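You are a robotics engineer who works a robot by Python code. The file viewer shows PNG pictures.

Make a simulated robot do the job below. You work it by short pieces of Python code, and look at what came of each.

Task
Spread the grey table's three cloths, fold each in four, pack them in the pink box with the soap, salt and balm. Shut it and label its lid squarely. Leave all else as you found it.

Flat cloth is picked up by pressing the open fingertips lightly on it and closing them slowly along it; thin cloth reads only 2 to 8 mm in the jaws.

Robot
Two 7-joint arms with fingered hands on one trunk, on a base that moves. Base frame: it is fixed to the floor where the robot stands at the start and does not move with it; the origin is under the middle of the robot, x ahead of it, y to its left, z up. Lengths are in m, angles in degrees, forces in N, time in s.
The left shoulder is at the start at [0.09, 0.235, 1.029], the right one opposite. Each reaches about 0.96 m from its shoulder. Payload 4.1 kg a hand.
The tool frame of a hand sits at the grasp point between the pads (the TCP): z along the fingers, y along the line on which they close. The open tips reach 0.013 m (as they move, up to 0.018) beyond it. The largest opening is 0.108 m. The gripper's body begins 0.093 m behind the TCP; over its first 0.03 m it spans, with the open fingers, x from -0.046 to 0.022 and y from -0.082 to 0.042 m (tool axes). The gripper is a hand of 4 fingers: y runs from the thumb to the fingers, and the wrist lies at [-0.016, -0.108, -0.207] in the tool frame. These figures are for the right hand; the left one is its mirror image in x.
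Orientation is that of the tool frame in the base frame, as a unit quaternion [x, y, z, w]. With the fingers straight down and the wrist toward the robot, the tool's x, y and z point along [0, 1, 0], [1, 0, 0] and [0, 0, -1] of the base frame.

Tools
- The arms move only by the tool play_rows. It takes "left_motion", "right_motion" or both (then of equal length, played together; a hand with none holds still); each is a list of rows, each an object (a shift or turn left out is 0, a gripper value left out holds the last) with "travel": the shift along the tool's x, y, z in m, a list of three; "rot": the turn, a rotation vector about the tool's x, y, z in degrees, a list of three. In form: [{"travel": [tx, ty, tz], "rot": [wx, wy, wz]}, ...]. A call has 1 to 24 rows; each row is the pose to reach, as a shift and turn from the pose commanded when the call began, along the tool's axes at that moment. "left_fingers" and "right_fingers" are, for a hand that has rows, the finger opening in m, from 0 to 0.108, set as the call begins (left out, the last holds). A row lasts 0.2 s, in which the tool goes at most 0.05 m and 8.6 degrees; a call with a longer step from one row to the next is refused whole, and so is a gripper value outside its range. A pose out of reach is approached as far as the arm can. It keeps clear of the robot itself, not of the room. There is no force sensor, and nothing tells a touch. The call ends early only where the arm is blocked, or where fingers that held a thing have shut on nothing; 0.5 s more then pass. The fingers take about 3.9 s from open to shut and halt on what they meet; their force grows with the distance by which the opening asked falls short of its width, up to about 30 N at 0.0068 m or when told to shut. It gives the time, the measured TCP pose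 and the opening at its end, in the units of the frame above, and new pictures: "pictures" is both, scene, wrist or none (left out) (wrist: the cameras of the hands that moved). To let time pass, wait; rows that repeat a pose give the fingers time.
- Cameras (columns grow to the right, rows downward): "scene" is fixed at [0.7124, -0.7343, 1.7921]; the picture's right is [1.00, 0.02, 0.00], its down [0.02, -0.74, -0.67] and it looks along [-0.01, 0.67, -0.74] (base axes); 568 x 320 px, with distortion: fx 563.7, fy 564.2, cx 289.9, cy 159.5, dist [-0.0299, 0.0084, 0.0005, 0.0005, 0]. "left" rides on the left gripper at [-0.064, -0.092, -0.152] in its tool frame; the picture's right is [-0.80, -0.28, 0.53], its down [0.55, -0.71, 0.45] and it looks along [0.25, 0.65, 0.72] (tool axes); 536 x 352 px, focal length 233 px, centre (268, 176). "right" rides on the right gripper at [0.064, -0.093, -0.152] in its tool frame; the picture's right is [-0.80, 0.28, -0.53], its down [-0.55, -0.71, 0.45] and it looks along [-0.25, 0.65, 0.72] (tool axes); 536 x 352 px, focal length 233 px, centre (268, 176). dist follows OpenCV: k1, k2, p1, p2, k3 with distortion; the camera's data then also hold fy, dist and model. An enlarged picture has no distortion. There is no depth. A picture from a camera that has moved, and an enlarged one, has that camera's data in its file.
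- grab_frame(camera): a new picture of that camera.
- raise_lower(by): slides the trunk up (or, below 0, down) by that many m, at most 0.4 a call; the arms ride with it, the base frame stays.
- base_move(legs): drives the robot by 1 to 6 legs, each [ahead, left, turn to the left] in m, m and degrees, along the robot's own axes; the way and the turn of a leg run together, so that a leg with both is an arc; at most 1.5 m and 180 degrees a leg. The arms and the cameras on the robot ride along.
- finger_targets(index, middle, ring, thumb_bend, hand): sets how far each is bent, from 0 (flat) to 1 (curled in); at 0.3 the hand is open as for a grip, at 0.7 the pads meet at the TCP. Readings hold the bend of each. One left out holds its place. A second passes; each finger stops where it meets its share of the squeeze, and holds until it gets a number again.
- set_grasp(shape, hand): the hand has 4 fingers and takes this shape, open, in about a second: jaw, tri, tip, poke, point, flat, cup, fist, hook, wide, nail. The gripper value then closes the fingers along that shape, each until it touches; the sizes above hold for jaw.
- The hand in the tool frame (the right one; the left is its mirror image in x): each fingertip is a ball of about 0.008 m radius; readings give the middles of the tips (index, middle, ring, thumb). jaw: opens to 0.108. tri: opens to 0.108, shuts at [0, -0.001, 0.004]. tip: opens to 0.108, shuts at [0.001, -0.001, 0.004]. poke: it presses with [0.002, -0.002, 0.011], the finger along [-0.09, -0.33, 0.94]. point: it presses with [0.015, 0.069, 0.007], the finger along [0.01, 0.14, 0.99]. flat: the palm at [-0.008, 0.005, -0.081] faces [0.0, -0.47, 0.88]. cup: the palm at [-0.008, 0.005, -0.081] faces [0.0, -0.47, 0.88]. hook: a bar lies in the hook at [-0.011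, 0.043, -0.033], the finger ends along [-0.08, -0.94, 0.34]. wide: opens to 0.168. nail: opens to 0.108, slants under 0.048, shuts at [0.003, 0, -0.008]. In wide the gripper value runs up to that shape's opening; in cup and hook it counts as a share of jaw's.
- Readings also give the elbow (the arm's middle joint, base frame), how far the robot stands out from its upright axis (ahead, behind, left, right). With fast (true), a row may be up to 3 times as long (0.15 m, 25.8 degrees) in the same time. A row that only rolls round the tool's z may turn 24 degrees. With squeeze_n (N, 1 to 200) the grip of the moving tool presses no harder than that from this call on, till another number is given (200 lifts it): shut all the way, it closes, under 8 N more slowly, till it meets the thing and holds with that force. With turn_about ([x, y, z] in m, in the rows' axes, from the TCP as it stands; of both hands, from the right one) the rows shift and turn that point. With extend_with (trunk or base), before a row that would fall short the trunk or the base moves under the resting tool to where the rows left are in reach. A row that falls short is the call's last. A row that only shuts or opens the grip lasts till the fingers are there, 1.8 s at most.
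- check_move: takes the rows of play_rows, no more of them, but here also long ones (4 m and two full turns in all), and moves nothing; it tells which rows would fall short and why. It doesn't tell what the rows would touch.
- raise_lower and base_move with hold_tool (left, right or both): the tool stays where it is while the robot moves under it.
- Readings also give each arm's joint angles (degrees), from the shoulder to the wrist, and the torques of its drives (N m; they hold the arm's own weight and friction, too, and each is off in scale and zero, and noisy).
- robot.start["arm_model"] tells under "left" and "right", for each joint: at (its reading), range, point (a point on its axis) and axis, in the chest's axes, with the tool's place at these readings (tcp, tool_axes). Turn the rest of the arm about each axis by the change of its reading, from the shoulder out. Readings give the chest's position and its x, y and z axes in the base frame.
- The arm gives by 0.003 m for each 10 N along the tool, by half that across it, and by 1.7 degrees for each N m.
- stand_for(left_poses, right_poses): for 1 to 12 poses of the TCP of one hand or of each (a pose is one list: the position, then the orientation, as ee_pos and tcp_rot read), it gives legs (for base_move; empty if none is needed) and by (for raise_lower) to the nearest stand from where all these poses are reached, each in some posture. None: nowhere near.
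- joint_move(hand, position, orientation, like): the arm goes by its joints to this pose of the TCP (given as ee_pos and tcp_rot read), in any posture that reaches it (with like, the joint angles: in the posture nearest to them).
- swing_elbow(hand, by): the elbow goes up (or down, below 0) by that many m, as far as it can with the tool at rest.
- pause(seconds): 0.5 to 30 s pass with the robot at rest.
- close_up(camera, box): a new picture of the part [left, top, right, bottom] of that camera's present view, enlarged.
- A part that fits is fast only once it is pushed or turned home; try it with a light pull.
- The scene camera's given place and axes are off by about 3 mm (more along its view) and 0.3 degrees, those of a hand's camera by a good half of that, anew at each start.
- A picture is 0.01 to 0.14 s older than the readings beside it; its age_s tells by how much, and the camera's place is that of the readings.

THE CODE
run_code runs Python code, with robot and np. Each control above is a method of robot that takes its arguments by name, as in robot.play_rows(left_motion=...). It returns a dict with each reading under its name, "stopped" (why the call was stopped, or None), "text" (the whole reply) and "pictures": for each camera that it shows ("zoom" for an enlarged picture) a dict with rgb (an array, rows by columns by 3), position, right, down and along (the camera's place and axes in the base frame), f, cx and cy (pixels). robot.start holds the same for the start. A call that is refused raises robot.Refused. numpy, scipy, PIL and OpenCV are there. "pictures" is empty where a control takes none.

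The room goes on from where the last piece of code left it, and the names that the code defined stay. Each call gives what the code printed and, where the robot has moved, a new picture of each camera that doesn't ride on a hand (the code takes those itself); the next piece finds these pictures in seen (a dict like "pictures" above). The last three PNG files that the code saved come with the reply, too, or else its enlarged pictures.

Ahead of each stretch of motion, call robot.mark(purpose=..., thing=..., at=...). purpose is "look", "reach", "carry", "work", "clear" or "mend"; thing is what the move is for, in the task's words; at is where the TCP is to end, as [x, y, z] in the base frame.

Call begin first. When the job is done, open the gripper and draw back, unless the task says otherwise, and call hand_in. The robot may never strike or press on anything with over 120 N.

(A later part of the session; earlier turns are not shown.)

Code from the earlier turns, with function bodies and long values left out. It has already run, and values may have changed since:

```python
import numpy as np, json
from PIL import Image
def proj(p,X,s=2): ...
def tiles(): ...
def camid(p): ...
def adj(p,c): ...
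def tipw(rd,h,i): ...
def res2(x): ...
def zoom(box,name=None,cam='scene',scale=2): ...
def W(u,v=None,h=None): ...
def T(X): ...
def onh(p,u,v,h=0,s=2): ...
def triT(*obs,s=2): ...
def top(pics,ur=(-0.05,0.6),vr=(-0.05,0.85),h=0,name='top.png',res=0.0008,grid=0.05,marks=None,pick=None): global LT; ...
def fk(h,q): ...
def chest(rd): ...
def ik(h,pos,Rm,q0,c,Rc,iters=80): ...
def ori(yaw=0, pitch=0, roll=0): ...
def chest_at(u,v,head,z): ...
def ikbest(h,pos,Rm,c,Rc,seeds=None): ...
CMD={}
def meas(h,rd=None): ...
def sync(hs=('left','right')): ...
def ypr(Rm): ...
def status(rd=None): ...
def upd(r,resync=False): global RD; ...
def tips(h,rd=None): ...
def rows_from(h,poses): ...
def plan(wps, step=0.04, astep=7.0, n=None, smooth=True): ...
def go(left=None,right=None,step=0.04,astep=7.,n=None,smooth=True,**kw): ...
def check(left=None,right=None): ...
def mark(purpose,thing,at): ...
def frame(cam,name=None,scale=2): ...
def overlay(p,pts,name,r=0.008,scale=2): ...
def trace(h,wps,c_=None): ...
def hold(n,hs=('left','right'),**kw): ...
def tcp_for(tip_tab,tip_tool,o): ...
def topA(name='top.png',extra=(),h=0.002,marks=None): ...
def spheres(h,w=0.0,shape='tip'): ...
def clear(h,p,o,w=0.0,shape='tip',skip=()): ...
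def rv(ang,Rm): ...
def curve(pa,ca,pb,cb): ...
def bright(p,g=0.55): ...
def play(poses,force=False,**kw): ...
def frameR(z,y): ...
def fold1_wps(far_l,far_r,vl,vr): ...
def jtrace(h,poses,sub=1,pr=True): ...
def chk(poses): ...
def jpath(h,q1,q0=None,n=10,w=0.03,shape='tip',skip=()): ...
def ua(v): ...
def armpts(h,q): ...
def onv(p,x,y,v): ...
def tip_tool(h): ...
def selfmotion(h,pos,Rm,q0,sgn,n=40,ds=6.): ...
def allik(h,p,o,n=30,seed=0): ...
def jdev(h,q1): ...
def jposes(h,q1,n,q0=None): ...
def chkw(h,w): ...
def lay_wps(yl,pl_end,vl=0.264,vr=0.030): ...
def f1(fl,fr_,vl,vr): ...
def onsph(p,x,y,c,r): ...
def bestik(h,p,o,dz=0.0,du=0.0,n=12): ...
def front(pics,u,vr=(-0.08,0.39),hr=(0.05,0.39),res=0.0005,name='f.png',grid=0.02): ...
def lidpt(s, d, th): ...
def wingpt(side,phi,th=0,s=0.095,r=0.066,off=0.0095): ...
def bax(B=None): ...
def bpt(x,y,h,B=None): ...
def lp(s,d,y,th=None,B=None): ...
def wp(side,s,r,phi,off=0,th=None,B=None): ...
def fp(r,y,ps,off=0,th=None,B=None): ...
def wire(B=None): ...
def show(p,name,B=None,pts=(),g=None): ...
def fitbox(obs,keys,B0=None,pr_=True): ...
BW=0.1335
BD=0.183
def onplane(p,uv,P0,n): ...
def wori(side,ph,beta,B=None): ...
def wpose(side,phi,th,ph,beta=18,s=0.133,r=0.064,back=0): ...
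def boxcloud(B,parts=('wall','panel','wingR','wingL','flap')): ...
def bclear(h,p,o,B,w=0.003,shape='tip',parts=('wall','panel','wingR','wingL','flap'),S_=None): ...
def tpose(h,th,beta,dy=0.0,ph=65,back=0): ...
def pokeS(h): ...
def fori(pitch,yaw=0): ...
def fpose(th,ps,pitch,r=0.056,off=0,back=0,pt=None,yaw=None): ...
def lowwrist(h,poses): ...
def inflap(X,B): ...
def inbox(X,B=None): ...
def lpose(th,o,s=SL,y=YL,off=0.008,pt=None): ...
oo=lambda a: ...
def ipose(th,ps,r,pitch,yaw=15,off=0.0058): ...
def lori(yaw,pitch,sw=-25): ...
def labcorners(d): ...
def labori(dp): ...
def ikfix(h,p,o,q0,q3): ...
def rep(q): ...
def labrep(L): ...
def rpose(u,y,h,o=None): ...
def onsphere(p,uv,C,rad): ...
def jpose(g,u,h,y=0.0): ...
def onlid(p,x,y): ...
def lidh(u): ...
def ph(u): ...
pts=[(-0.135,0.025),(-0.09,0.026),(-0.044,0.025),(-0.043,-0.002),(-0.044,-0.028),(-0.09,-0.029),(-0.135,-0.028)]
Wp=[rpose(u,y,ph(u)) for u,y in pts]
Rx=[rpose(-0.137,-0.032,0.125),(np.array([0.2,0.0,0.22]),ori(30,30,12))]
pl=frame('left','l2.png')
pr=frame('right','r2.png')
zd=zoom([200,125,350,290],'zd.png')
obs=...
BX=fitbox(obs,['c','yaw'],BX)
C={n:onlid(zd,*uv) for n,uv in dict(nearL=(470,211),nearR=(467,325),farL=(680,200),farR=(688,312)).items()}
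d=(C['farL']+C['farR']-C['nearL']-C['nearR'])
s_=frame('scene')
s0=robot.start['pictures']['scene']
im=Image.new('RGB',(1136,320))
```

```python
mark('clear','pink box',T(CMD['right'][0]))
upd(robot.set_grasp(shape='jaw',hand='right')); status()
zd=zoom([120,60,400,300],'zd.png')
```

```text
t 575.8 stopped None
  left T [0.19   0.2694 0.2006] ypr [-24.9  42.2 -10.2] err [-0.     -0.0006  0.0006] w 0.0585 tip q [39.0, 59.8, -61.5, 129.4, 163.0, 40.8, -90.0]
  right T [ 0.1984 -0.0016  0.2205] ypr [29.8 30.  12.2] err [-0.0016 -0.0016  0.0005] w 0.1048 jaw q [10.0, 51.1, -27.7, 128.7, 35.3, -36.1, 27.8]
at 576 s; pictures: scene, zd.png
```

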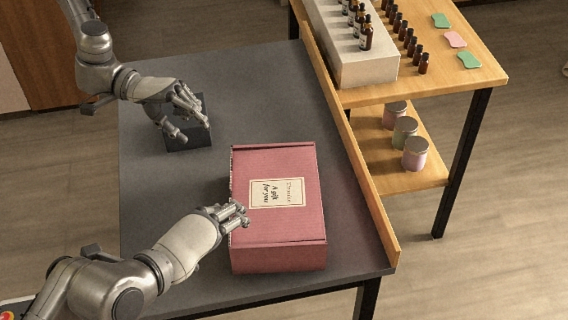

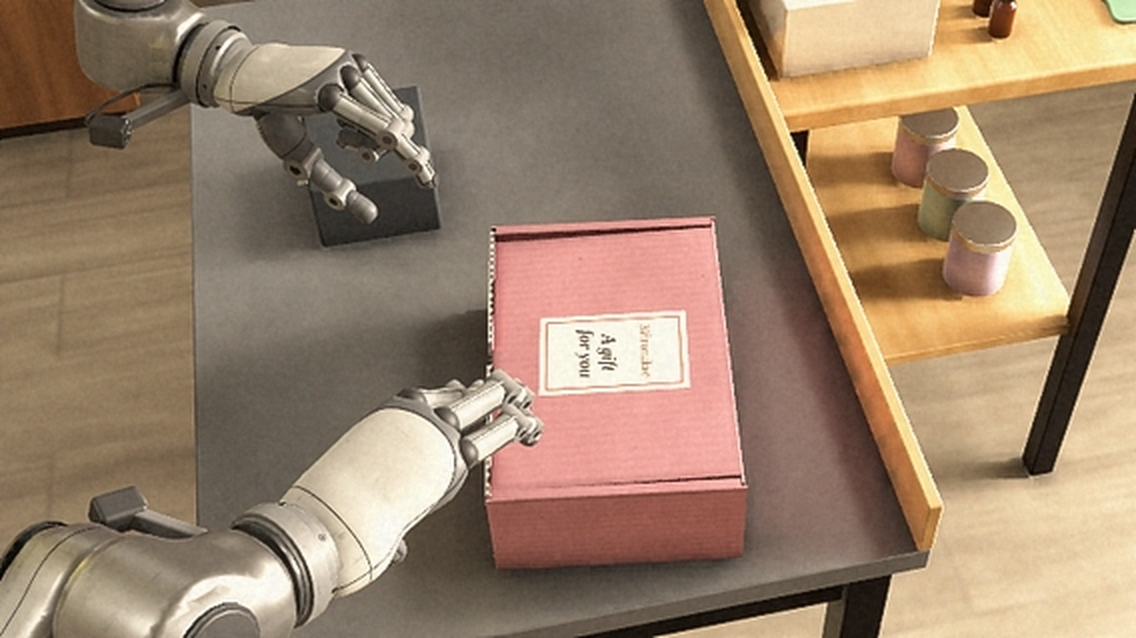

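Request:
hand_in()

```text
Handed in.
```

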